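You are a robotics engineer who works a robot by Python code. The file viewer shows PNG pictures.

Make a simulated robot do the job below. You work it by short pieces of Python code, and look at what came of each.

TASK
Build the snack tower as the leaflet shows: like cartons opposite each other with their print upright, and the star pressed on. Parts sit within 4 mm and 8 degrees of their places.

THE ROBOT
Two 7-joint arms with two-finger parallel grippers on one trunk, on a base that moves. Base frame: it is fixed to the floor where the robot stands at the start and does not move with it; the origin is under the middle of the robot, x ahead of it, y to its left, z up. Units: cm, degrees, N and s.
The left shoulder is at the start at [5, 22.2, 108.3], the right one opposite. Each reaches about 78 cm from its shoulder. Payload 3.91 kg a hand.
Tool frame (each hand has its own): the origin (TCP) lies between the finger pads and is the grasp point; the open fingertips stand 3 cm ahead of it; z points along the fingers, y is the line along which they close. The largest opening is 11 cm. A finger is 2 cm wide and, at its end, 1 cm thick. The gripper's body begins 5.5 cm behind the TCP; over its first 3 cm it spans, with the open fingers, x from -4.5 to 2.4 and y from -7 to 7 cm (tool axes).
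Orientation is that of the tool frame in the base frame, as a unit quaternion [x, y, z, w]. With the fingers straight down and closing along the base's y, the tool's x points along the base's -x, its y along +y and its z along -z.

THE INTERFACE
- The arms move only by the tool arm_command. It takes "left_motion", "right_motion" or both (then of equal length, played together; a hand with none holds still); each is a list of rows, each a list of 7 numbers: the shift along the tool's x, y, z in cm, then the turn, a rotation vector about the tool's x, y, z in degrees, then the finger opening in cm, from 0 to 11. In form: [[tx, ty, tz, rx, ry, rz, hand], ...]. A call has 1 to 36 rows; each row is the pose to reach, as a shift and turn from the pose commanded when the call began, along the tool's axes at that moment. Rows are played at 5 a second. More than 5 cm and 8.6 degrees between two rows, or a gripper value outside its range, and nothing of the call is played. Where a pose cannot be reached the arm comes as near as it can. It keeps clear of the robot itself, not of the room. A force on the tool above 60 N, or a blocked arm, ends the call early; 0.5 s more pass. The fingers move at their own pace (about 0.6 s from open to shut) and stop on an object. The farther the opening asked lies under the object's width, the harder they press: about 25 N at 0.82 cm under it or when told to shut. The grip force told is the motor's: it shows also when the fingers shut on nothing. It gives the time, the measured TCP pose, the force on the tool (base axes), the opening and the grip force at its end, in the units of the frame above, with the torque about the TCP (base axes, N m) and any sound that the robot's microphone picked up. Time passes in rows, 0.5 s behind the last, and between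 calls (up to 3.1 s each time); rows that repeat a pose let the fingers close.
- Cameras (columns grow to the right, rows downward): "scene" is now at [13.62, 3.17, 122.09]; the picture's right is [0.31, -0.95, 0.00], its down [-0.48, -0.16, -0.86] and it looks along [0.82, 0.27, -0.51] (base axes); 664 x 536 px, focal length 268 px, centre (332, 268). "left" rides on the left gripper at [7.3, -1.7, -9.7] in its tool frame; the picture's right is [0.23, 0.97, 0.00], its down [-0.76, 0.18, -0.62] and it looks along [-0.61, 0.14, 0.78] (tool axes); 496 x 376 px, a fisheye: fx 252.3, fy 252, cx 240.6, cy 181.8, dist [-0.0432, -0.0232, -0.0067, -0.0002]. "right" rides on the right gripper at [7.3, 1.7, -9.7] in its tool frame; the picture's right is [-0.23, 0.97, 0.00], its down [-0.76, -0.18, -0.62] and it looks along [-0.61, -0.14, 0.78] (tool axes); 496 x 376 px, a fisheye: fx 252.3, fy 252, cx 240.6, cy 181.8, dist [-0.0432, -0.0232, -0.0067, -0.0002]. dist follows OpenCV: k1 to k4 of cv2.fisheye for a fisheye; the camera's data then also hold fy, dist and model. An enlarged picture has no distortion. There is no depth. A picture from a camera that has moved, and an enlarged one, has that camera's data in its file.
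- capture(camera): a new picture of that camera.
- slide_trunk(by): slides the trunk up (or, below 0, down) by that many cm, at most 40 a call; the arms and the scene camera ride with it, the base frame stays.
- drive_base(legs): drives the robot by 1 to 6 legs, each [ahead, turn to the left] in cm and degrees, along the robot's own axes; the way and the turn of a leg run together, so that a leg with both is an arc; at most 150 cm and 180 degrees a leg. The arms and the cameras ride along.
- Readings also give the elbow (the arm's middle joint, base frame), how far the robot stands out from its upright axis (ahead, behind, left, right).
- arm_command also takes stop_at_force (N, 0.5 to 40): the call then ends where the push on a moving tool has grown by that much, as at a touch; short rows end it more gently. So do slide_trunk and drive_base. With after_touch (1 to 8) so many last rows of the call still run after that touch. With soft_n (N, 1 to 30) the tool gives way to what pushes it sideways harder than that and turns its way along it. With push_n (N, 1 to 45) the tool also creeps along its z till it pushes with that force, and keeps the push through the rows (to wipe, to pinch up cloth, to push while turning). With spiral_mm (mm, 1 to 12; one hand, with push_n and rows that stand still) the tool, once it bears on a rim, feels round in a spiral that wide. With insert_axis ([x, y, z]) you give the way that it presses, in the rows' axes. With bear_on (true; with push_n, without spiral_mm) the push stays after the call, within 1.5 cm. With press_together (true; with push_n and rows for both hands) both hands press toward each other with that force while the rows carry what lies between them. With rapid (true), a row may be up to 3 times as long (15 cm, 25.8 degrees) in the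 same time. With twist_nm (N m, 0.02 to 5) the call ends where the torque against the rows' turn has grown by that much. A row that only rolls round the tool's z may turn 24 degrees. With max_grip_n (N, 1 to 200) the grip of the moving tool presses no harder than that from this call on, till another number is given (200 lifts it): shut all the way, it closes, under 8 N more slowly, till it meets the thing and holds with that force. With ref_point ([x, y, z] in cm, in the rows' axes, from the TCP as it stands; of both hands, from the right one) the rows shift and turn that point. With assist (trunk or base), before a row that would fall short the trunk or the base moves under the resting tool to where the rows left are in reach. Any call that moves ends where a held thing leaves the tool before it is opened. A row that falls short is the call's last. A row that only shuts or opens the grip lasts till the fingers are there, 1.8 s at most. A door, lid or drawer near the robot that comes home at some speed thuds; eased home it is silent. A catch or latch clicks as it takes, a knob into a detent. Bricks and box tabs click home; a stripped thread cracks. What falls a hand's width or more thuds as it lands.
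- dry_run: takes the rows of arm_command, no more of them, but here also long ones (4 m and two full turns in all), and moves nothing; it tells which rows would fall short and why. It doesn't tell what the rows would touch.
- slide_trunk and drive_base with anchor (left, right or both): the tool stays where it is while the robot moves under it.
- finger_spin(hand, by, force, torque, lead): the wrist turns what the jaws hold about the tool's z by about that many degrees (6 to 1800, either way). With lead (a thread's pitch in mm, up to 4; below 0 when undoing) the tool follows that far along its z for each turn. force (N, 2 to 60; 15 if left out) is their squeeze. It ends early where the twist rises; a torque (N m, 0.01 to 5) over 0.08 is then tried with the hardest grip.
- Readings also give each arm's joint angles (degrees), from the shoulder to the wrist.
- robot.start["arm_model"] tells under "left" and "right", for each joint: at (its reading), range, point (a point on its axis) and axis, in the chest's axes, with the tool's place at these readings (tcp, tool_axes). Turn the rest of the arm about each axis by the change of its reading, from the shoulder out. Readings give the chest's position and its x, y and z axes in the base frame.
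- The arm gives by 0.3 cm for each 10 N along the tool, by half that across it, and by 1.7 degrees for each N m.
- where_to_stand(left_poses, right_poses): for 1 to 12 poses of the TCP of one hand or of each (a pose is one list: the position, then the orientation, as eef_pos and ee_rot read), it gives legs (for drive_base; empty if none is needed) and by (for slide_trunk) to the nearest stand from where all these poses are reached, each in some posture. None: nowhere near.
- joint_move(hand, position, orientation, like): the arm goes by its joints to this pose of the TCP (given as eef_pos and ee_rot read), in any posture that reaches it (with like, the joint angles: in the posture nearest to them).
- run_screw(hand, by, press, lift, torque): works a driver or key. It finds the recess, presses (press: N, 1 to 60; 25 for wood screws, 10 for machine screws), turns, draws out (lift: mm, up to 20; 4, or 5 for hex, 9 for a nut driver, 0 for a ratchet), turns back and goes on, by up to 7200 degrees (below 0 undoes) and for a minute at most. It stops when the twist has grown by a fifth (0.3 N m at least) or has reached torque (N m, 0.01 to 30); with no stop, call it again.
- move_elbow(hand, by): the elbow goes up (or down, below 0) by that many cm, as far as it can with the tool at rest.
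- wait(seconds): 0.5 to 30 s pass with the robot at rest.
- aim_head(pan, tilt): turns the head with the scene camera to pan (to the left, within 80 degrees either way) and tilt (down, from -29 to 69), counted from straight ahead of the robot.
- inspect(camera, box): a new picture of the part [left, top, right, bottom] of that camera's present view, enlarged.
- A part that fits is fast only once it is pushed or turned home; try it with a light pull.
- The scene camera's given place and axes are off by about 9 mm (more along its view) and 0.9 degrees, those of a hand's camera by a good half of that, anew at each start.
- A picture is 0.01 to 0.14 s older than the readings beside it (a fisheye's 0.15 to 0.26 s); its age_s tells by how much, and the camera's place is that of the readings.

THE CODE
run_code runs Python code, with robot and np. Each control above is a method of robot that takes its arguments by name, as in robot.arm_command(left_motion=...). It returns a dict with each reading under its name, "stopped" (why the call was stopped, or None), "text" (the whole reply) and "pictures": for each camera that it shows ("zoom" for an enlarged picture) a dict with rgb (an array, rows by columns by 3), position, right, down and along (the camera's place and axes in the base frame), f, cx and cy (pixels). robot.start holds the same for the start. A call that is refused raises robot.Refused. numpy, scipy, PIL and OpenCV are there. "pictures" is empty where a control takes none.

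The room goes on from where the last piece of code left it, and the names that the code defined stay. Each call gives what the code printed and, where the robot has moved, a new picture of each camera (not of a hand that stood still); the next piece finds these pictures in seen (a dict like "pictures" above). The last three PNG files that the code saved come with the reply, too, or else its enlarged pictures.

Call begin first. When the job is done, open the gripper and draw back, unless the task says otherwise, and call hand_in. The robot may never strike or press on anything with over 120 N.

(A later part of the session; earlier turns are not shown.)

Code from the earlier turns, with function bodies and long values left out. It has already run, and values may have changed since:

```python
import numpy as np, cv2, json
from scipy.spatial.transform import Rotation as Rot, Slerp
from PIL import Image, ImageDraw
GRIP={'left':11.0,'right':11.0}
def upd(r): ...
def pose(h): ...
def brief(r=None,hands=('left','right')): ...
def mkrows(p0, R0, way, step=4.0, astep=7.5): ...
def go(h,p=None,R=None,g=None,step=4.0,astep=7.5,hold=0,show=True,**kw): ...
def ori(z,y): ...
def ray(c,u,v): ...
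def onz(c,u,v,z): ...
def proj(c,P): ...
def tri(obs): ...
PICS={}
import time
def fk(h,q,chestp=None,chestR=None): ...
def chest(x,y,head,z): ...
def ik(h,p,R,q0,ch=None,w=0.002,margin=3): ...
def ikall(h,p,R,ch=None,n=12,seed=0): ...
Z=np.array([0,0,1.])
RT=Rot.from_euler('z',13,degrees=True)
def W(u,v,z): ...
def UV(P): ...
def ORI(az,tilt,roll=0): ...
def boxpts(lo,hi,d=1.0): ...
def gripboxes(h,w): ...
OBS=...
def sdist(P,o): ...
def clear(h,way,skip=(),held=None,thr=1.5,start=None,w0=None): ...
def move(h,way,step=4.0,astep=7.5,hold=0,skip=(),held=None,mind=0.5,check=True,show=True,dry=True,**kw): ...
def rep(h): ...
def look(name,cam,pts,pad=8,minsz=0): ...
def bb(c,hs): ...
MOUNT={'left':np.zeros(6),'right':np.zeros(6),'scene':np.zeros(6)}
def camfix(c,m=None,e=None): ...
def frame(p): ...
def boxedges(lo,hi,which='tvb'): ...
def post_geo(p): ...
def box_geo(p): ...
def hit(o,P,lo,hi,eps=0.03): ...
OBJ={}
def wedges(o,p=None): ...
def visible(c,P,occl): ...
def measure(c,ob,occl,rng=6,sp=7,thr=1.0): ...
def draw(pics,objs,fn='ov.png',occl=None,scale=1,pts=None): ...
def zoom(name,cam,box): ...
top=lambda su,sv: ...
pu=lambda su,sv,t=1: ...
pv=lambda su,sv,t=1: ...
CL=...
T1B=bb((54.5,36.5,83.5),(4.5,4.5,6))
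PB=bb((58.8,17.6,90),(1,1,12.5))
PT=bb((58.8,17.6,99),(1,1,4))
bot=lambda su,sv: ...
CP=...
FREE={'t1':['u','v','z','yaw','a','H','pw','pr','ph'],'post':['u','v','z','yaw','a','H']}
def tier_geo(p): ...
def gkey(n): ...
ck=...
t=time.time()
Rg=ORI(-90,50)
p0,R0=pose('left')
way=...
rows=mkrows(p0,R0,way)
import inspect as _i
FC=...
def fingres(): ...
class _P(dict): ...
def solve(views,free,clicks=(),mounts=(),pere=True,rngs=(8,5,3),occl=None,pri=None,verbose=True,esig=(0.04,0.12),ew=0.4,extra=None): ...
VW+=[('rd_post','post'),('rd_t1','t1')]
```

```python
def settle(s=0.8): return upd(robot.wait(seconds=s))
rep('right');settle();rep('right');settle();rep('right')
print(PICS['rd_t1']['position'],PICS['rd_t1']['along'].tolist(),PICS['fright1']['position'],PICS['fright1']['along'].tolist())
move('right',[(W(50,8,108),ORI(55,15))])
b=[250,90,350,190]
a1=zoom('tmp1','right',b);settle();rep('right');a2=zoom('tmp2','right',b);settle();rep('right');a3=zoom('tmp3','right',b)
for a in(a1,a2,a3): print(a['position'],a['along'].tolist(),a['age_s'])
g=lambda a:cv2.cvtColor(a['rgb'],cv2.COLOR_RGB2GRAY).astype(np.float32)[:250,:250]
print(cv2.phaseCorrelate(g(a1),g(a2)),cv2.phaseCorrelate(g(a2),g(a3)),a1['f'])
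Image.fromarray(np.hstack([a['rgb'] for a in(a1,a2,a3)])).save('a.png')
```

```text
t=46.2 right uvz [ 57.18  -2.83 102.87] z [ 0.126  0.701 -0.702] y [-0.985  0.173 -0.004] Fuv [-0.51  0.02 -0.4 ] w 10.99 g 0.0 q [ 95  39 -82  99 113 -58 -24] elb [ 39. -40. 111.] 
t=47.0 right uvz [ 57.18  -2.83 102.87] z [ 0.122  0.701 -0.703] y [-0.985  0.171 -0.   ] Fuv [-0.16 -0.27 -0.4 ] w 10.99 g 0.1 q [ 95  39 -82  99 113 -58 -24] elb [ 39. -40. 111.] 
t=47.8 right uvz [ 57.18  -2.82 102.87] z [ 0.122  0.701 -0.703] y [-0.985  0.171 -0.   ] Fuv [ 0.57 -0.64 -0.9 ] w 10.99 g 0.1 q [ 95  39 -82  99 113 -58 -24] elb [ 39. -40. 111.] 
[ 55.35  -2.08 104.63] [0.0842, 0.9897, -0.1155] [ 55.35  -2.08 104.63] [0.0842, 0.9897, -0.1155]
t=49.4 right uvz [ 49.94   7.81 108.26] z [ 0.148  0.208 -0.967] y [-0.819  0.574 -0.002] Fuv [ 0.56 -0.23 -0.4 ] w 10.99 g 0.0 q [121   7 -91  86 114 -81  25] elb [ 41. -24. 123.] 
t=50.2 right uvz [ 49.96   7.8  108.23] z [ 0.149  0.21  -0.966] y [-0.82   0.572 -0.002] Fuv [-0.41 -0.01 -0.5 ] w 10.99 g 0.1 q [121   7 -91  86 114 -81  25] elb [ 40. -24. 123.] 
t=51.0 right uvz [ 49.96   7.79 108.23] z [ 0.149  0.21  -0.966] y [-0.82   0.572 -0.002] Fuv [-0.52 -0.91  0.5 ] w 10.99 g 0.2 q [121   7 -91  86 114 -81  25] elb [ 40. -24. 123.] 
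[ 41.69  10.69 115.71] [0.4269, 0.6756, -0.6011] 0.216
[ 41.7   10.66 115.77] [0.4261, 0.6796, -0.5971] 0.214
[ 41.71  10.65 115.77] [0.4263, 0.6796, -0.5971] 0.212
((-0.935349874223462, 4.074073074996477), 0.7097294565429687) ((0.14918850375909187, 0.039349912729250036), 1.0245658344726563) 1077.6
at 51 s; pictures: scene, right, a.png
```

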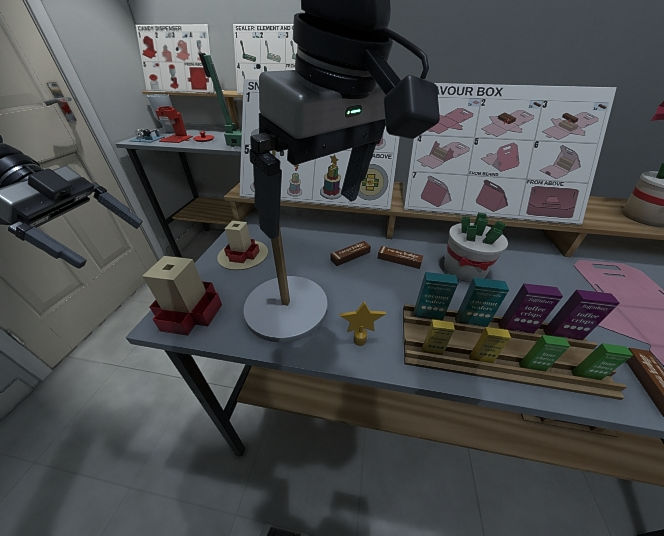

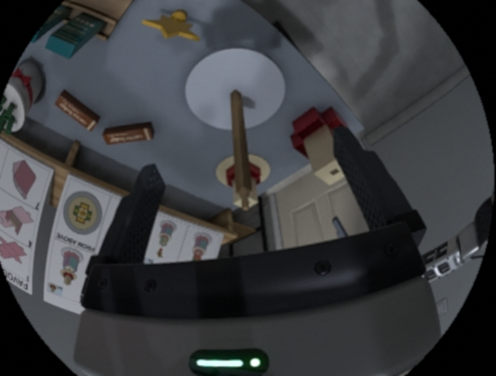

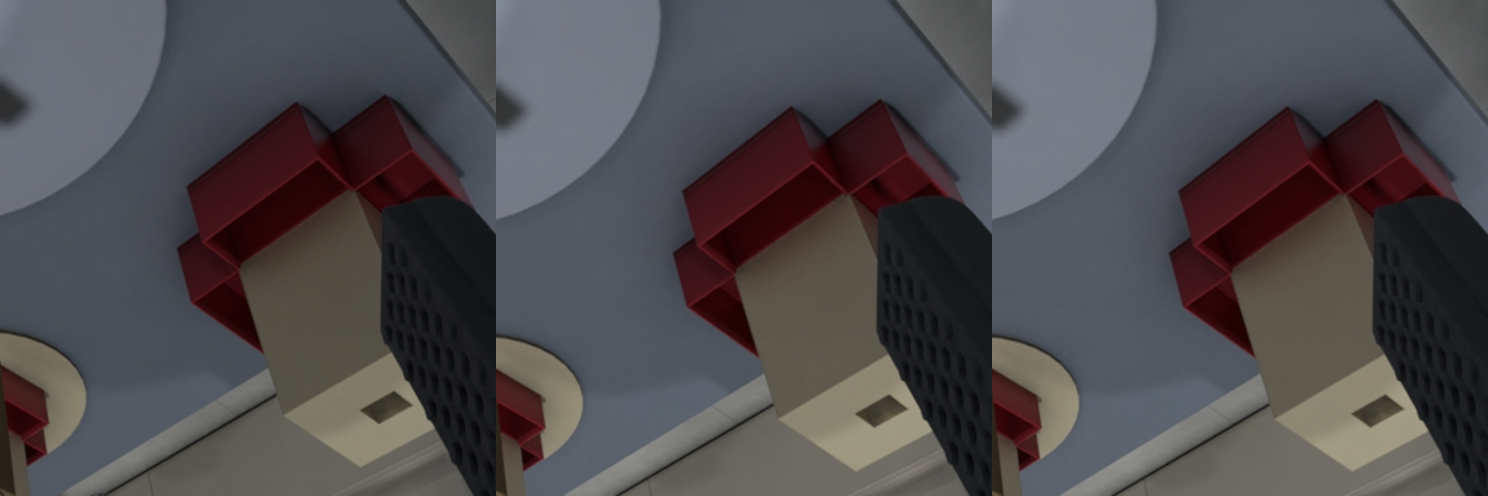

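```python
_move=move
def move(h,way,show=True,wait=0.8,**kw):
    r=_move(h,way,show=False,**kw)
    if r['stopped'] or not wait:
        if show: rep(h)
    if wait:
        settle(wait)
        if show: rep(h)
    return r
VW=[]
def shots(tag,h,which):
    if 't' in which: look(tag+'_t1',h,T1B,minsz=83);VW.append((tag+'_t1','t1'))
    if 'p' in which:
        look(tag+'_post',h,PB,minsz=90);look(tag+'_pt',h,PT,minsz=83);VW.extend([(tag+'_post','post'),(tag+'_pt','post')])
shots('R1','right','tp')
move('right',[(W(50,0,107),ORI(30,20))]);shots('R2','right','p')
move('right',[(W(60,5,105),ORI(115,25))]);shots('R3','right','tp')
move('right',[(W(57,-3,103),ORI(80,45))]);shots('R4','right','tp')
shots('S1','scene','tp')
shots('L1','left','t')
move('left',[(W(55,36,106),ORI(-70,30))]);shots('L2','left','p')
move('left',[(W(48,26,106),ORI(-35,30))]);shots('L3','left','p')
move('left',[(W(47,28,102),ORI(30,10))]);shots('L4','left','t')
move('left',[(W(50,35,100),ORI(0,0))]);shots('L5','left','t')
move('left',[(W(49,43,98),ORI(-45,10))]);shots('L6','left','t')
move('left',[(W(55,45,100),ORI(-85,0))]);shots('L7','left','t')
move('left',[(W(54.5,43,93),ORI(-90,50))]);shots('L8','left','t')
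MOUNT['right']=np.array([-.2,-.5,-.3,-.3,0,.3])
solve(VW,FREE,[],mounts=['left','scene','right'],rngs=(14,8,4,3),occl=['t1','post'],extra=fingres)
for n,o in VW: print(n,PICS[n]['e'])
draw(['R1_t1','R3_post','R4_post'],['post','t1'],'a.png')
draw(['L1_t1','L2_post','L8_t1'],['post','t1'],'b.png')
```

```text
t=53.0 right uvz [ 50.06   0.29 106.85] z [ 0.293  0.174 -0.94 ] y [-0.502  0.865  0.003] Fuv [0.24 0.15 0.6 ] w 10.99 g 0.1 q [126  21 -98 105 108 -75  53] elb [ 38. -31. 125.] 
t=56.7 right uvz [ 59.78   4.91 105.14] z [-0.178  0.384 -0.906] y [-0.908 -0.419  0.001] Fuv [-0.92  0.01 -0.2 ] w 10.99 g 0.1 q [103   4 -83  54 118 -92 -61] elb [ 44. -23. 115.] 
t=59.1 right uvz [ 57.09  -2.98 103.03] z [ 0.121  0.693 -0.71 ] y [-0.985  0.17  -0.002] Fuv [-0.33 -0.54  0.4 ] w 10.99 g 0.0 q [ 97  39 -84  98 114 -58 -24] elb [ 39. -40. 111.] 
t=61.1 left uvz [ 55.03  35.79 106.11] z [ 0.174 -0.471 -0.865] y [0.939 0.344 0.002] Fuv [-0.09 -0.39  0.  ] w 11.02 g 0.2 q [ 131   71 -115   86  126  -86  -53] elb [ 24.  50. 115.] 
t=63.4 left uvz [ 48.03  26.13 105.78] z [ 0.407 -0.288 -0.867] y [ 0.577  0.817 -0.001] Fuv [ 1.12 -0.05 -0.9 ] w 11.02 g 0.0 q [ 139   78 -112  125  107  -77   13] elb [ 21.  51. 114.] 
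t=66.5 left uvz [ 46.97  28.03 102.14] z [ 0.146  0.088 -0.985] y [-0.5    0.866  0.004] Fuv [-0.07 -0.29  0.8 ] w 11.02 g 0.1 q [ 141   64 -123  122  105  -90   82] elb [ 25.  48. 120.] 
t=68.7 left uvz [ 50.16  35.04 100.03] z [ 0.002 -0.    -1.   ] y [-0.002  1.    -0.   ] Fuv [0.34 0.13 0.  ] w 11.02 g 0.1 q [ 133   68 -122  105  106  -94   33] elb [ 25.  49. 116.] 
t=71.3 left uvz [48.7 43.1 97.9] z [ 0.124 -0.121 -0.985] y [0.705 0.71  0.002] Fuv [-0.17  0.14 -0.1 ] w 11.02 g 0.2 q [ 131   86 -118  102  100  -93  -27] elb [ 19.  52. 110.] 
t=73.7 left uvz [ 55.11  44.93 100.23] z [-0.    -0.003 -1.   ] y [ 0.996  0.084 -0.   ] Fuv [-0.43 -0.1  -0.3 ] w 11.02 g 0.1 q [ 129   65 -124   80  105  -95  -74] elb [ 27.  48. 116.] 
t=76.3 left uvz [54.49 42.99 92.7 ] z [ 0.004 -0.765 -0.645] y [1.    0.003 0.003] Fuv [-0.06  0.63  0.  ] w 11.02 g 0.0 q [ 101   70 -114   59  149  -93 -106] elb [ 27.  50. 110.] 
{'R1_t1:t1': (208, 0.4), 'R1_post:post': (146, 0.27), 'R1_pt:post': (94, 0.33), 'R2_post:post': (103, 0.29), 'R2_pt:post': (48, 0.27), 'R3_t1:t1': (292, 0.3), 'R3_post:post': (150, 0.41), 'R3_pt:post': (82, 0.47), 'R4_t1:t1': (259, 0.31), 'R4_post:post': (151, 0.39), 'R4_pt:post': (75, 0.79), 'S1_t1:t1': (420, 0.39), 'S1_post:post': (164, 0.15), 'S1_pt:post': (90, 0.16), 'L1_t1:t1': (316, 0.43), 'L2_post:post': (144, 0.3), 'L2_pt:post': (79, 0.31), 'L3_post:post': (152, 0.18), 'L3_pt:post': (80, 0.36), 'L4_t1:t1': (341, 0.4), 'L5_t1:t1': (372, 0.38), 'L6_t1:t1': (345, 0.62), 'L7_t1:t1': (312, 0.34), 'L8_t1:t1': (324, 0.42)}
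t1 u=54.52(0.03) v=36.36(0.03) z=77.99(0.07) yaw=0.68(0.09) a=2.91(0.01) H=11.79(0.03) pw=2.89(0.01) pr=5.50(0.01) ph=3.66(0.01) hh=0.75(0.01)
post u=58.98(0.03) v=17.20(0.03) z=79.62(0.10) yaw=-1.41(0.31) a=0.67(0.00) H=19.95(0.07)
fing fx=0.94(0.01) dy=0.07(0.04) fz=2.90(0.12)
left [-0.14  0.2   0.82  0.12  0.2  -0.82] [0.03 0.07 0.07 0.08 0.09 0.06]
scene [ 0.1   0.21  0.27  0.57 -0.03 -0.32] [0.1  0.13 0.13 0.16 0.16 0.14]
right [-0.34 -0.75 -0.55 -0.24  0.38  0.08] [0.03 0.08 0.08 0.09 0.1  0.07]
max e [0.04 0.04 0.03 0.13 0.12 0.09]
R1_t1 [-0.01  0.02 -0.    0.06 -0.01 -0.09]
R1_post [-0.01  0.02 -0.    0.06 -0.01 -0.09]
R1_pt [-0.01  0.02 -0.    0.06 -0.01 -0.09]
R2_post [-0.    0.    0.01 -0.06 -0.04 -0.06]
R2_pt [-0.    0.    0.01 -0.06 -0.04 -0.06]
R3_t1 [ 0.    0.   -0.01  0.02  0.05  0.05]
R3_post [ 0.    0.   -0.01  0.02  0.05  0.05]
R3_pt [ 0.    0.   -0.01  0.02  0.05  0.05]
R4_t1 [ 0.03  0.01 -0.01 -0.13  0.12  0.01]
R4_post [ 0.03  0.01 -0.01 -0.13  0.12  0.01]
R4_pt [ 0.03  0.01 -0.01 -0.13  0.12  0.01]
S1_t1 [ 0.    0.    0.    0.02 -0.   -0.01]
S1_post [ 0.    0.    0.    0.02 -0.   -0.01]
S1_pt [ 0.    0.    0.    0.02 -0.   -0.01]
L1_t1 [-0.01 -0.03  0.03  0.   -0.03 -0.01]
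L2_post [ 0.   -0.01 -0.    0.04  0.02  0.04]
L2_pt [ 0.   -0.01 -0.    0.04  0.02  0.04]
L3_post [ 0.01 -0.01 -0.    0.06  0.09  0.06]
L3_pt [ 0.01 -0.01 -0.    0.06  0.09  0.06]
L4_t1 [ 0.01 -0.03  0.01  0.1   0.05 -0.03]
L5_t1 [ 0.04  0.04 -0.03 -0.13  0.11 -0.06]
L6_t1 [ 0.01 -0.   -0.01  0.06 -0.06 -0.02]
L7_t1 [ 0.02  0.01  0.   -0.04  0.07 -0.  ]
L8_t1 [ 0.03 -0.01  0.03 -0.02  0.06  0.08]
at 76 s; pictures: scene, right, left, a.png, b.png
```

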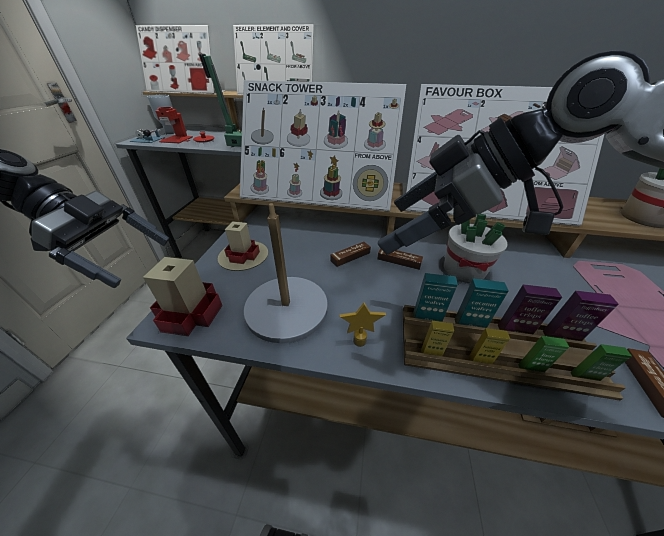

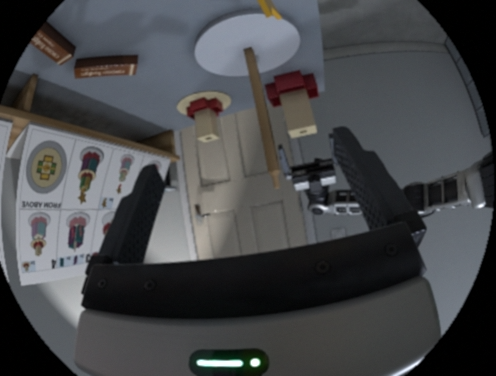

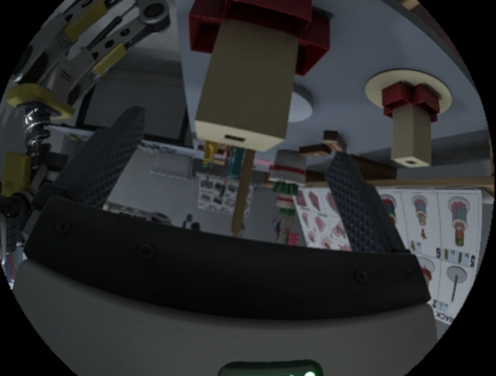

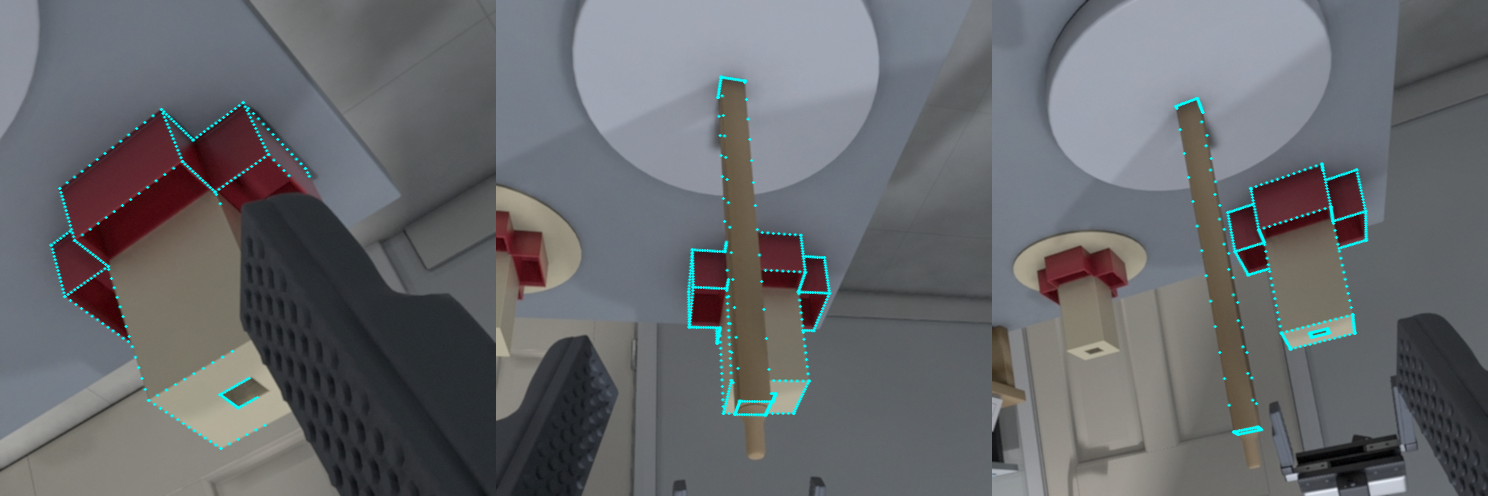

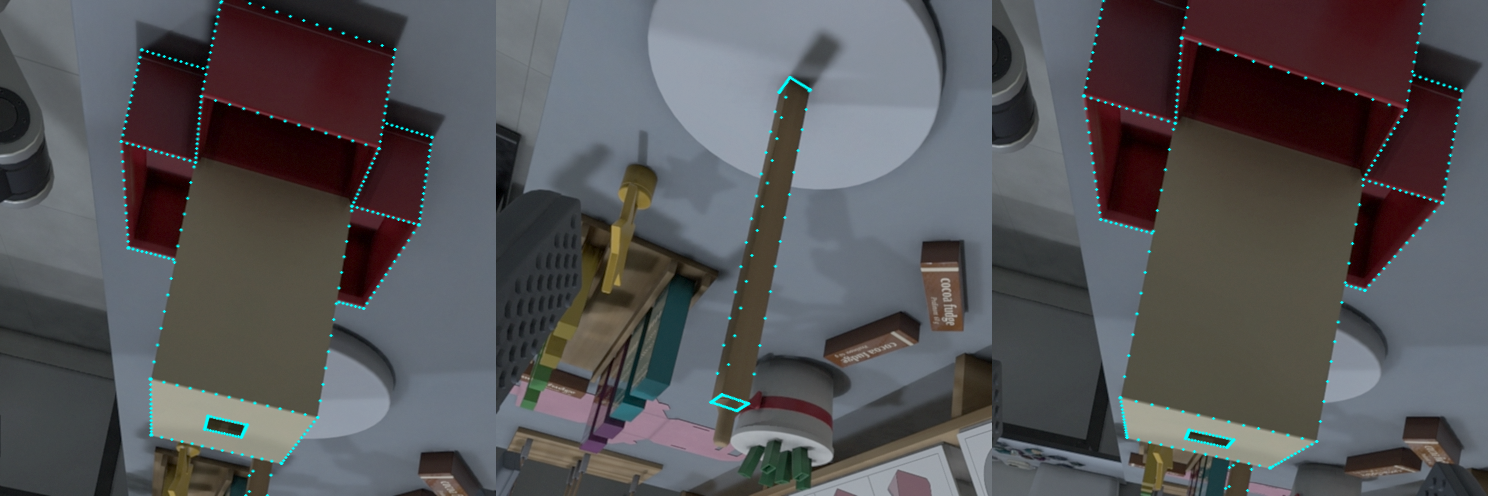

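```python
def perr(h,p,R):
    p0,R0=pose(h);return np.linalg.norm(p-p0),np.degrees((R0.inv()*R).magnitude())
def fine(h,p,R,tol=0.08,atol=0.3,n=3,show=True,**kw):
    for i in range(n):
        d,a=perr(h,p,R)
        if d<tol and a<atol: break
        assert d<1.5 and a<5
        r=move(h,[(p,R)],check=False,dry=False,show=False,hold=1,wait=0.6,**kw)
        if r['stopped']: print(r['stopped']);break
    if show: rep(h)
OBS['table']=((80,-35,73),(35,78,5),0);OBS['post']=((58.98,17.2,90),(.7,.7,12),0);OBS['base']=((58.98,17.2,78.8),(9,9,.8),0)
OBS['t1']=((54.52,36.36,83.9),(2.9,2.9,5.9),0);OBS['t1p']=((54.52,36.36,79.8),(5.5,5.5,1.85),0)
Rg=ORI(-89.3,50);pg=W(54.52,36.36,87.4)
move('left',[(pg,Rg,9)],step=1.5,stop_at_force=5)
fine('left',pg,Rg)
look('tmp','scene',bb((54.5,38,86),(6,8,8)))
```

```text
t=80.8 left uvz [54.46 36.33 87.63] z [ 0.004 -0.765 -0.644] y [ 1.     0.01  -0.005] Fuv [ 0.09  0.39 -0.2 ] w 9.01 g 0.1 q [  94   70 -113   73  149  -77 -102] elb [ 27.  50. 108.] 
t=84.1 left uvz [54.52 36.37 87.45] z [ 0.005 -0.764 -0.645] y [ 1.     0.01  -0.004] Fuv [ 0.42  0.93 -0.4 ] w 9.01 g 0.0 q [  94   70 -113   73  149  -77 -102] elb [ 27.  50. 108.]
at 84 s; pictures: scene, left, 223_zoom.png
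```

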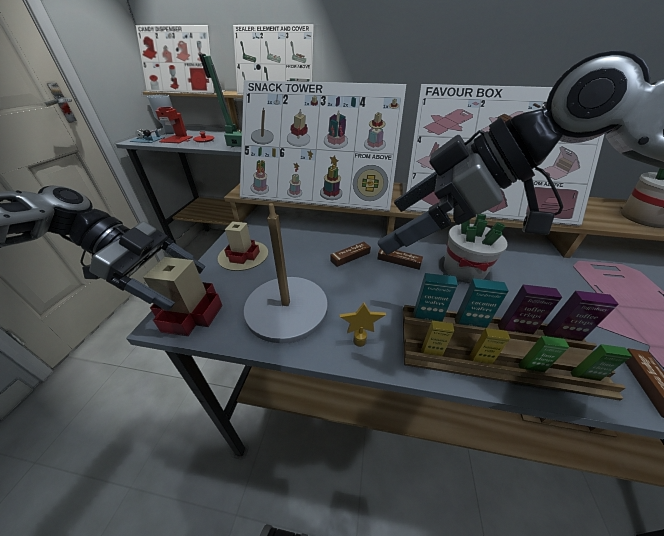

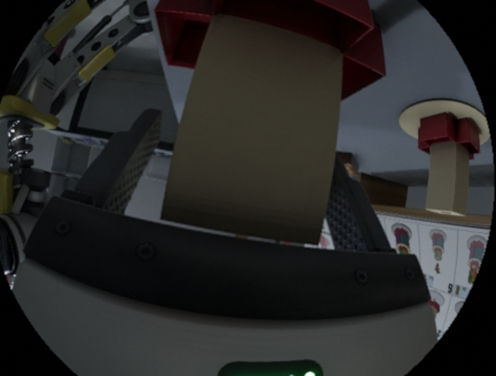

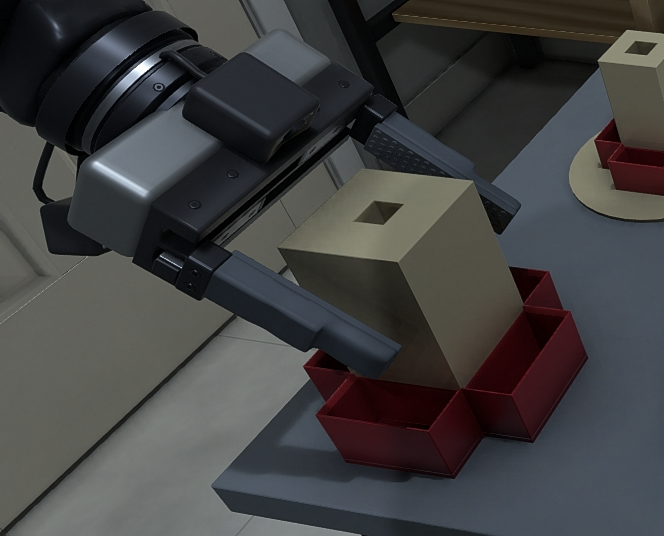

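```python
def grip(h,g,n=None,rows=6):
    kw={} if n is None else dict(max_grip_n=n)
    r=upd(robot.arm_command(**{h+'_motion':[[0,0,0,0,0,0,g]]*rows},**kw));GRIP[h]=g;settle(0.5);rep(h);return r
def attach(h,o):
    p,R=pose(h);t,Rm=frame(OBJ[o]['p']);OBJ[o]['hand']=(R.inv().apply(t-p),R.inv()*Rot.from_matrix(Rm))
def setframe(o,t,R):
    e=(RT.inv()*R).as_euler('ZYX',degrees=True);u=UV(t);OBJ[o]['p'].update(u=u[0],v=u[1],z=u[2],yaw=e[0],ty=e[1],tx=e[2])
def follow(h,o):
    p,R=pose(h);tl,Rl=OBJ[o]['hand'];setframe(o,p+R.apply(tl),R*Rl)
def handfor(o,u,v,z,yaw,ty=0,tx=0):
    tl,Rl=OBJ[o]['hand'];t,Rm=frame(dict(u=u,v=v,z=z,yaw=yaw,ty=ty,tx=tx));R=Rot.from_matrix(Rm)*Rl.inv();return t-R.apply(tl),R
def heldpts(o):
    tl,Rl=OBJ[o]['hand'];return np.vstack([Rl.apply(boxpts(lo,hi))+tl for lo,hi in OBJ[o]['geo'](OBJ[o]['p'])[1]])
def opts(o): return wedges(OBJ[o]).reshape(-1,3)
def ps(o): return ' '.join(f"{k}={OBJ[o]['p'].get(k,0):.2f}" for k in('u','v','z','yaw','ty','tx'))
grip('left',6.4,20,2)
grip('left',0,20)
attach('left','t1')
p,R=pose('left')
move('left',[(p+3*Z,R)],step=1,check=False)
del OBS['t1'],OBS['t1p']
follow('left','t1');print(ps('t1'))
look('a','scene',opts('t1'));look('b','right',opts('t1'),minsz=83)
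solve([('a','t1'),('b','t1')],{'t1':['u','v','z','yaw','tx','ty']})
draw(['a','b'],['t1'],'a.png')
```

```text
t=86.4 left uvz [54.52 36.37 87.45] z [ 0.005 -0.764 -0.645] y [ 1.     0.01  -0.004] Fuv [-0.04 -0.19 -0.6 ] w 6.38 g 0.0 q [  94   70 -113   73  149  -77 -102] elb [ 27.  50. 108.] 
t=88.4 left uvz [54.53 36.37 87.45] z [ 0.005 -0.764 -0.645] y [ 1.     0.01  -0.004] Fuv [-0.74 -0.55 -0.2 ] w 5.78 g 20.6 q [  94   70 -113   73  149  -77 -102] elb [ 27.  50. 108.] 
t=90.3 left uvz [54.44 36.3  90.48] z [ 0.005 -0.764 -0.645] y [ 1.     0.01  -0.004] Fuv [ 0.78 -0.18 -1.2 ] w 5.78 g 20.2 q [  97   72 -111   75  147  -80  -98] elb [ 26.  50. 109.] 
u=54.43 v=36.29 z=81.02 yaw=0.68 ty=0.00 tx=-0.00
{'a:t1': (393, 0.41), 'b:t1': (260, 0.35)}
t1 u=54.42(0.08) v=36.35(0.08) z=80.86(0.08) yaw=0.71(0.15) tx=-0.02(0.15) ty=0.14(0.12)
max e [0.01 0.01 0.02 0.06 0.1  0.05]
at 90 s; pictures: scene, left, a.png
```

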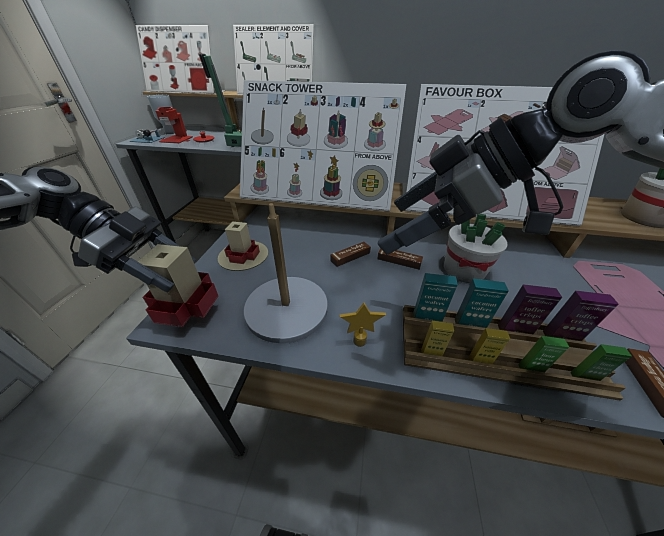

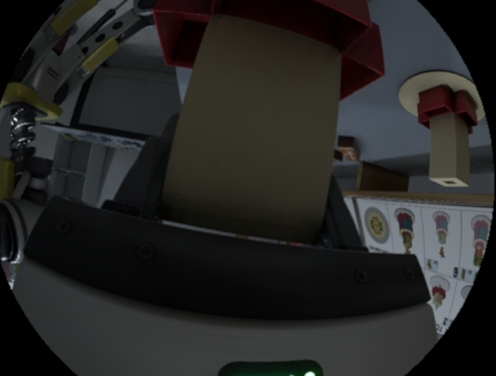

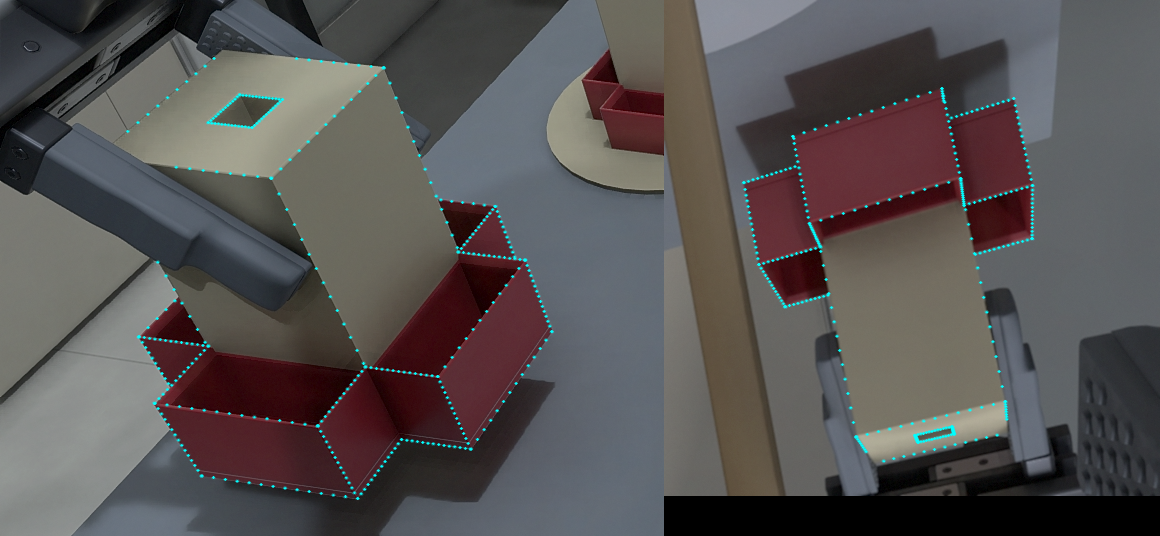

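```python
HP=heldpts('t1');po=OBJ['post']['p'];PU,PV,PY=po['u'],po['v'],po['yaw']
w1=handfor('t1',54.5,36.3,104,PY);w2=handfor('t1',PU,PV,104,PY);w3=handfor('t1',PU,PV,102.9,PY)
move('left',[w1,w2],step=2.5,held=HP)
fine('left',*w3)
def meas_tier(o,cams=('scene','right'),fn='a.png',others=('post',),zr=None):
    follow('left',o);print('pred',ps(o))
    V=[];names=[]
    for cam in cams:
        n=cam+'_m';t=OBJ[o]['p']
        look(n,cam,np.vstack([opts(o),bb((PU,PV,96),(1,1,4))]),minsz=83);V+=[(n,o)]+[(n,k) for k in others];names.append(n)
    solve(V,{o:['u','v','z','yaw','tx','ty']},occl=[o,*others])
    draw(names,[o,*others],fn)
meas_tier('t1')
```

```text
t=95.1 left uvz [ 59.19  17.39 113.47] z [-0.022 -0.764 -0.645] y [ 1.    -0.024 -0.005] Fuv [0.11 0.49 0.1 ] w 5.78 g 20.3 q [114  48 -94  75 146 -82 -59] elb [ 35.  43. 116.] 
t=98.4 left uvz [ 58.99  17.25 112.43] z [-0.021 -0.764 -0.645] y [ 1.    -0.023 -0.006] Fuv [ 0.48  0.3  -1.1 ] w 5.78 g 20.9 q [113  50 -94  77 145 -81 -59] elb [ 34.  44. 116.] 
pred u=58.97 v=17.25 z=102.97 yaw=-1.25 ty=0.09 tx=0.03
{'scene_m:t1': (282, 0.36), 'scene_m:post': (61, 0.15), 'right_m:t1': (108, 0.5), 'right_m:post': (75, 0.35)}
t1 u=59.02(0.04) v=17.23(0.03) z=102.77(0.04) yaw=-1.63(0.21) tx=-0.05(0.19) ty=-0.14(0.22)
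max e [0.02 0.02 0.02 0.12 0.13 0.01]
at 98 s; pictures: scene, left, a.png
```

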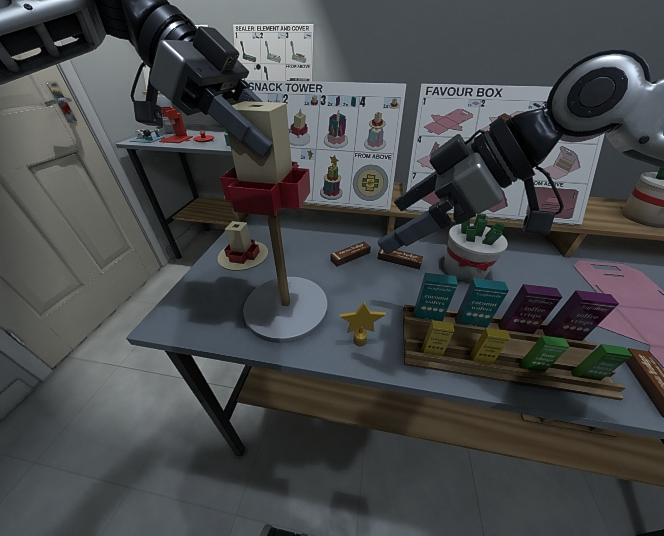

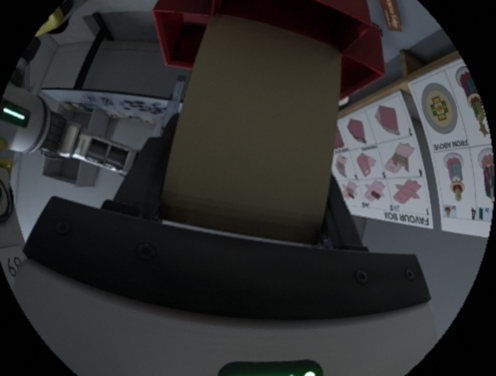

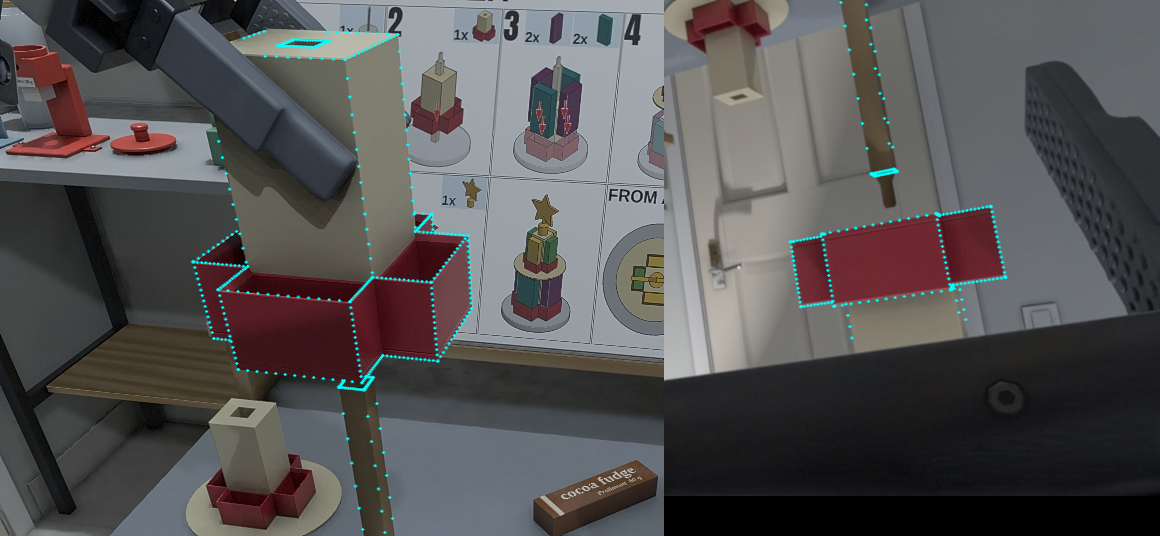

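```python
attach('left','t1')
r=move('left',[handfor('t1',PU,PV,100.5,PY)],step=0.4,check=False,stop_at_force=4)
follow('left','t1');print(ps('t1'))
if not r['stopped']:
    fine('left',*handfor('t1',PU,PV,100.4,PY),tol=0.06,stop_at_force=4)
    r=move('left',[handfor('t1',PU,PV,97,PY)],step=0.25,check=False,stop_at_force=4)
    follow('left','t1');print(ps('t1'))
meas_tier('t1')
```

```text
t=100.9 left uvz [ 58.94  17.28 109.95] z [-0.02  -0.765 -0.644] y [ 1.    -0.023 -0.004] Fuv [-0.15  0.24 -1.  ] w 5.78 g 21.0 q [110  51 -94  80 144 -78 -61] elb [ 34.  44. 115.] 
u=58.98 v=17.25 z=100.29 yaw=-1.60 ty=-0.21 tx=-0.13
t=104.5 left uvz [ 58.81  17.15 109.94] z [-0.023 -0.759 -0.65 ] y [ 1.    -0.024 -0.007] Fuv [-0.42  0.4  -0.3 ] w 5.78 g 20.9 q [110  51 -94  80 144 -79 -60] elb [ 34.  44. 115.] 
t=108.6 left uvz [ 59.02  17.13 106.77] z [-0.017 -0.764 -0.645] y [ 1.    -0.018 -0.005] Fuv [-0.55  1.15 -0.3 ] w 5.78 g 20.6 q [106  53 -94  83 142 -74 -62] elb [ 34.  45. 114.] 
u=59.05 v=17.11 z=97.11 yaw=-1.34 ty=-0.18 tx=-0.09
pred u=59.05 v=17.11 z=97.11 yaw=-1.34 ty=-0.18 tx=-0.09
{'scene_m:t1': (351, 0.4), 'scene_m:post': (26, 0.13), 'right_m:t1': (203, 0.42), 'right_m:post': (59, 0.43)}
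t1 u=59.04(0.03) v=17.13(0.03) z=97.15(0.06) yaw=-1.11(0.15) tx=-0.19(0.15) ty=-0.07(0.14)
max e [0.03 0.01 0.03 0.09 0.13 0.05]
at 109 s; pictures: scene, left, a.png
```

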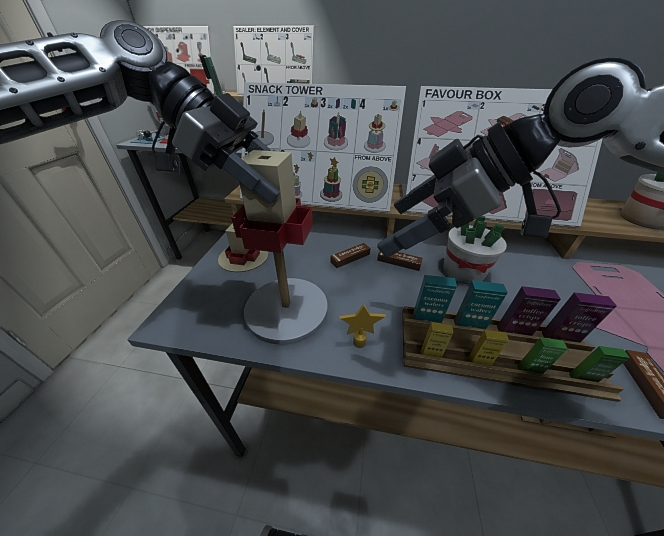

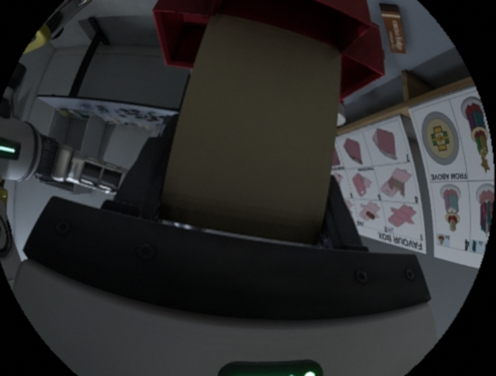

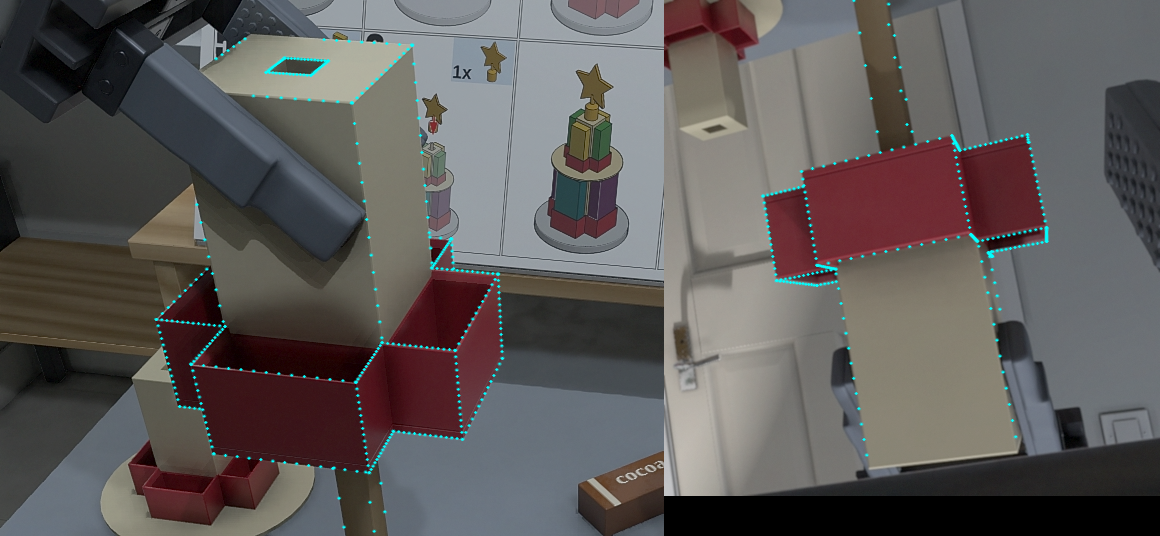

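```python
r=move('left',[handfor('t1',PU,PV,88,PY)],step=0.5,check=False,stop_at_force=5)
follow('left','t1');print(ps('t1'))
if not r['stopped']:
    r=move('left',[handfor('t1',PU,PV,80.4,PY)],step=0.5,check=False,stop_at_force=5)
    follow('left','t1');print(ps('t1'))
if not r['stopped']:
    r=move('left',[handfor('t1',PU,PV,79.2,PY)],step=0.1,check=False,stop_at_force=3)
    follow('left','t1');print(ps('t1'))
meas_tier('t1')
```

```text
t=113.6 left uvz [58.89 17.26 97.71] z [-0.023 -0.766 -0.643] y [ 1.    -0.018 -0.015] Fuv [-0.4  0.5 -0.8] w 5.78 g 20.4 q [ 98  54 -98  86 141 -66 -70] elb [ 34.  45. 110.] 
u=58.84 v=17.22 z=88.05 yaw=-1.32 ty=0.38 tx=-0.21
t=118.0 left uvz [58.99 17.21 90.  ] z [-0.015 -0.76  -0.65 ] y [ 1.    -0.016 -0.005] Fuv [ 0.21  0.46 -1.  ] w 5.78 g 20.8 q [ 88  54 -99  86 139 -60 -77] elb [ 34.  45. 108.] 
u=59.03 v=17.25 z=80.34 yaw=-1.19 ty=-0.15 tx=0.28
t=120.8 left uvz [58.89 17.22 89.04] z [-0.023 -0.765 -0.644] y [ 1.    -0.025 -0.006] Fuv [-0.06 -0.7   0.  ] w 5.78 g 20.0 q [ 87  54 -99  85 139 -60 -79] elb [ 34.  45. 107.] stopped in row 12 (left hand): the force on the tool changed by as much as was asked; the commanded pose now lies on the row's line, as far along as the tool got stopped in row 12 (left hand): the force on the tool changed by as much as was asked; the commanded pose now lies on the row's line, as far along as the tool got
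t=121.6 left uvz [58.86 17.26 89.11] z [-0.02  -0.766 -0.643] y [ 1.    -0.023 -0.003] Fuv [ 0.59 -0.55  0.8 ] w 5.78 g 20.5 q [ 87  54 -99  85 139 -60 -79] elb [ 34.  45. 107.] 
u=58.92 v=17.21 z=79.45 yaw=-1.63 ty=-0.30 tx=-0.25
pred u=58.92 v=17.21 z=79.45 yaw=-1.63 ty=-0.30 tx=-0.25
{'scene_m:t1': (249, 0.44), 'scene_m:post': (72, 0.18), 'right_m:t1': (200, 0.34), 'right_m:post': (63, 0.35)}
t1 u=59.01(0.04) v=17.25(0.04) z=79.52(0.05) yaw=-1.33(0.20) tx=-0.06(0.18) ty=0.03(0.18)
max e [0.02 0.01 0.01 0.01 0.09 0.04]
at 122 s; pictures: scene, left, a.png
```

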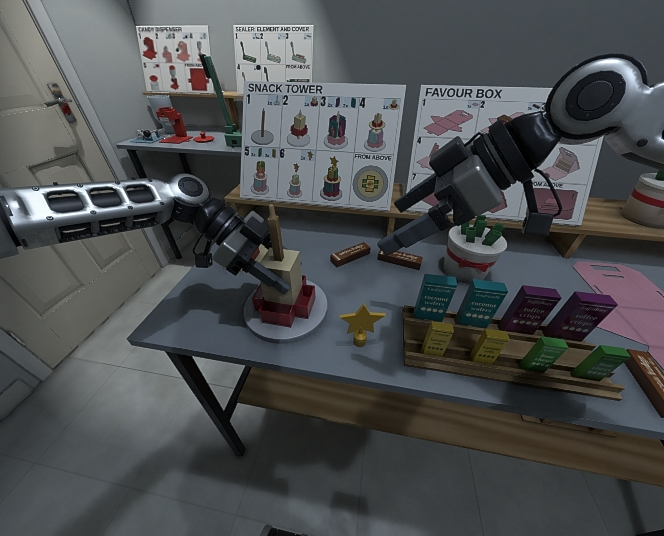

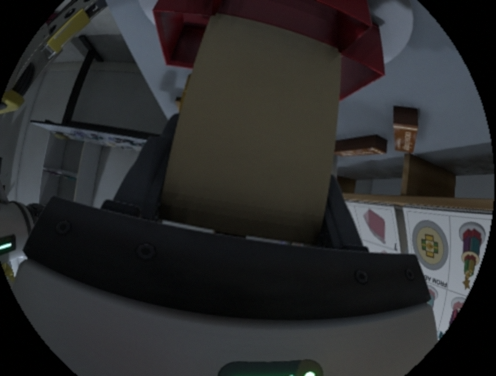

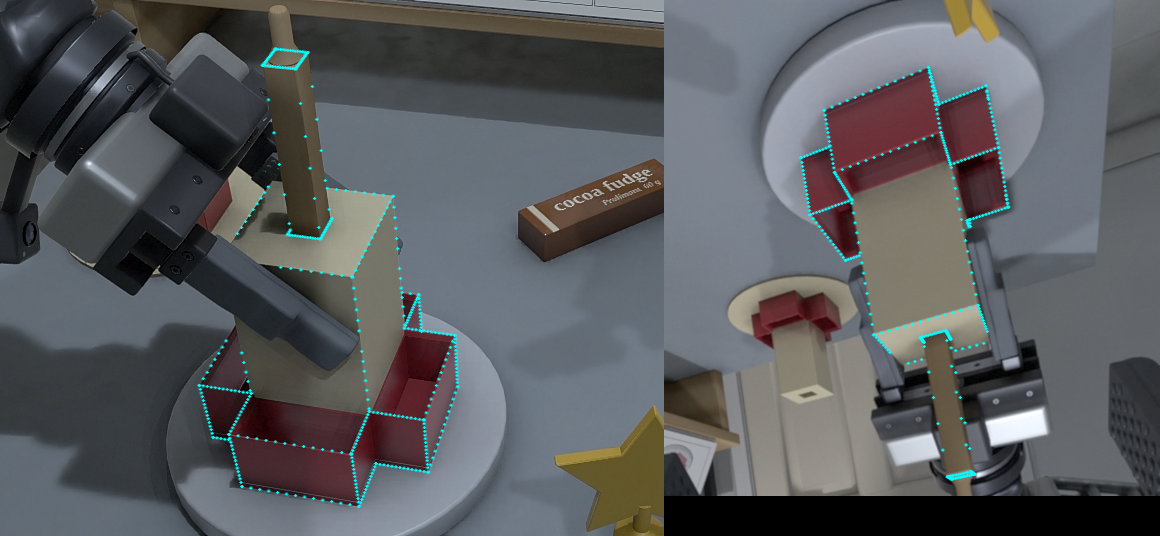

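```python
grip('left',8.5,rows=4)
p,R=pose('left')
move('left',[(p+R.apply([0,0,-9]),R,8.5)],step=1.5,check=False)
OBS['t1']=((PU,PV,85.4),(2.9,2.9,5.9),PY);OBS['t1p']=((PU,PV,81.4),(5.5,2.9,1.85),PY);OBS['t1q']=((PU,PV,81.4),(2.9,5.5,1.85),PY)
V=[]
for cam in('left','right','scene'):
    look(cam+'_1',cam,opts('t1'),minsz=83);V+=[(cam+'_1','t1'),(cam+'_1','post')]
solve(V,{'t1':['u','v','z','yaw']},occl=['t1','post'])
T2B=bb((76.5,35.3,82),(5,5,4.3))
move('left',[(W(64,36,98),ORI(-30,20),11),(W(67,34,96),ORI(0,15),11)])
look('L1_t2','left',T2B);look('S1_t2','scene',T2B);look('R1_t2','right',T2B,minsz=83)
move('right',[(W(52,-8,106),ORI(40,20)),(W(50,-17,101),ORI(0,5))])
RK=np.vstack([bb((61.5,-23,84),(1.5,15,6)),bb((53.5,-23,82),(1.5,14,4))])
look('R_rk1','right',RK);look('S_rk1','scene',RK)
draw(['L1_t2','S1_t2','R1_t2'],[],'a.png')
draw(['R_rk1','S_rk1'],[],'b.png',scale=1.5)
```

```text
t=123.3 left uvz [58.86 17.27 89.11] z [-0.02  -0.766 -0.643] y [ 1.    -0.023 -0.003] Fuv [ 1.29 -0.19 -0.2 ] w 8.5 g 0.1 q [ 87  54 -99  85 139 -60 -79] elb [ 34.  45. 107.] 
t=125.8 left uvz [59.17 24.08 94.98] z [-0.021 -0.765 -0.644] y [ 1.    -0.024 -0.004] Fuv [0.4  0.42 0.1 ] w 8.5 g 0.0 q [ 91  60 -94  80 140 -74 -80] elb [ 32.  47. 109.] 
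{'left_1:t1': (316, 0.4), 'left_1:post': (17, 0.84), 'right_1:t1': (296, 0.41), 'right_1:post': (19, 0.51), 'scene_1:t1': (391, 0.61), 'scene_1:post': (38, 0.35)}
t1 u=59.03(0.02) v=17.27(0.02) z=79.52(0.04) yaw=-1.42(0.11)
max e [0.01 0.02 0.05 0.08 0.07 0.05]
t=130.0 left uvz [67.   33.97 95.93] z [ 0.258  0.001 -0.966] y [0.    1.    0.001] Fuv [-0.33  0.79  0.7 ] w 10.95 g 0.1 q [ 113   48 -116   75  101  -72   24] elb [ 35.  43. 116.] 
t=133.8 right uvz [ 49.91 -16.9  100.89] z [ 0.088 -0.006 -0.996] y [ 0.001  1.    -0.006] Fuv [ 0.08  0.8  -0.2 ] w 10.99 g 0.1 q [ 122   45 -105  113  108  -87   65] elb [ 34. -42. 120.]
at 134 s; pictures: scene, right, left, a.png, b.png
```

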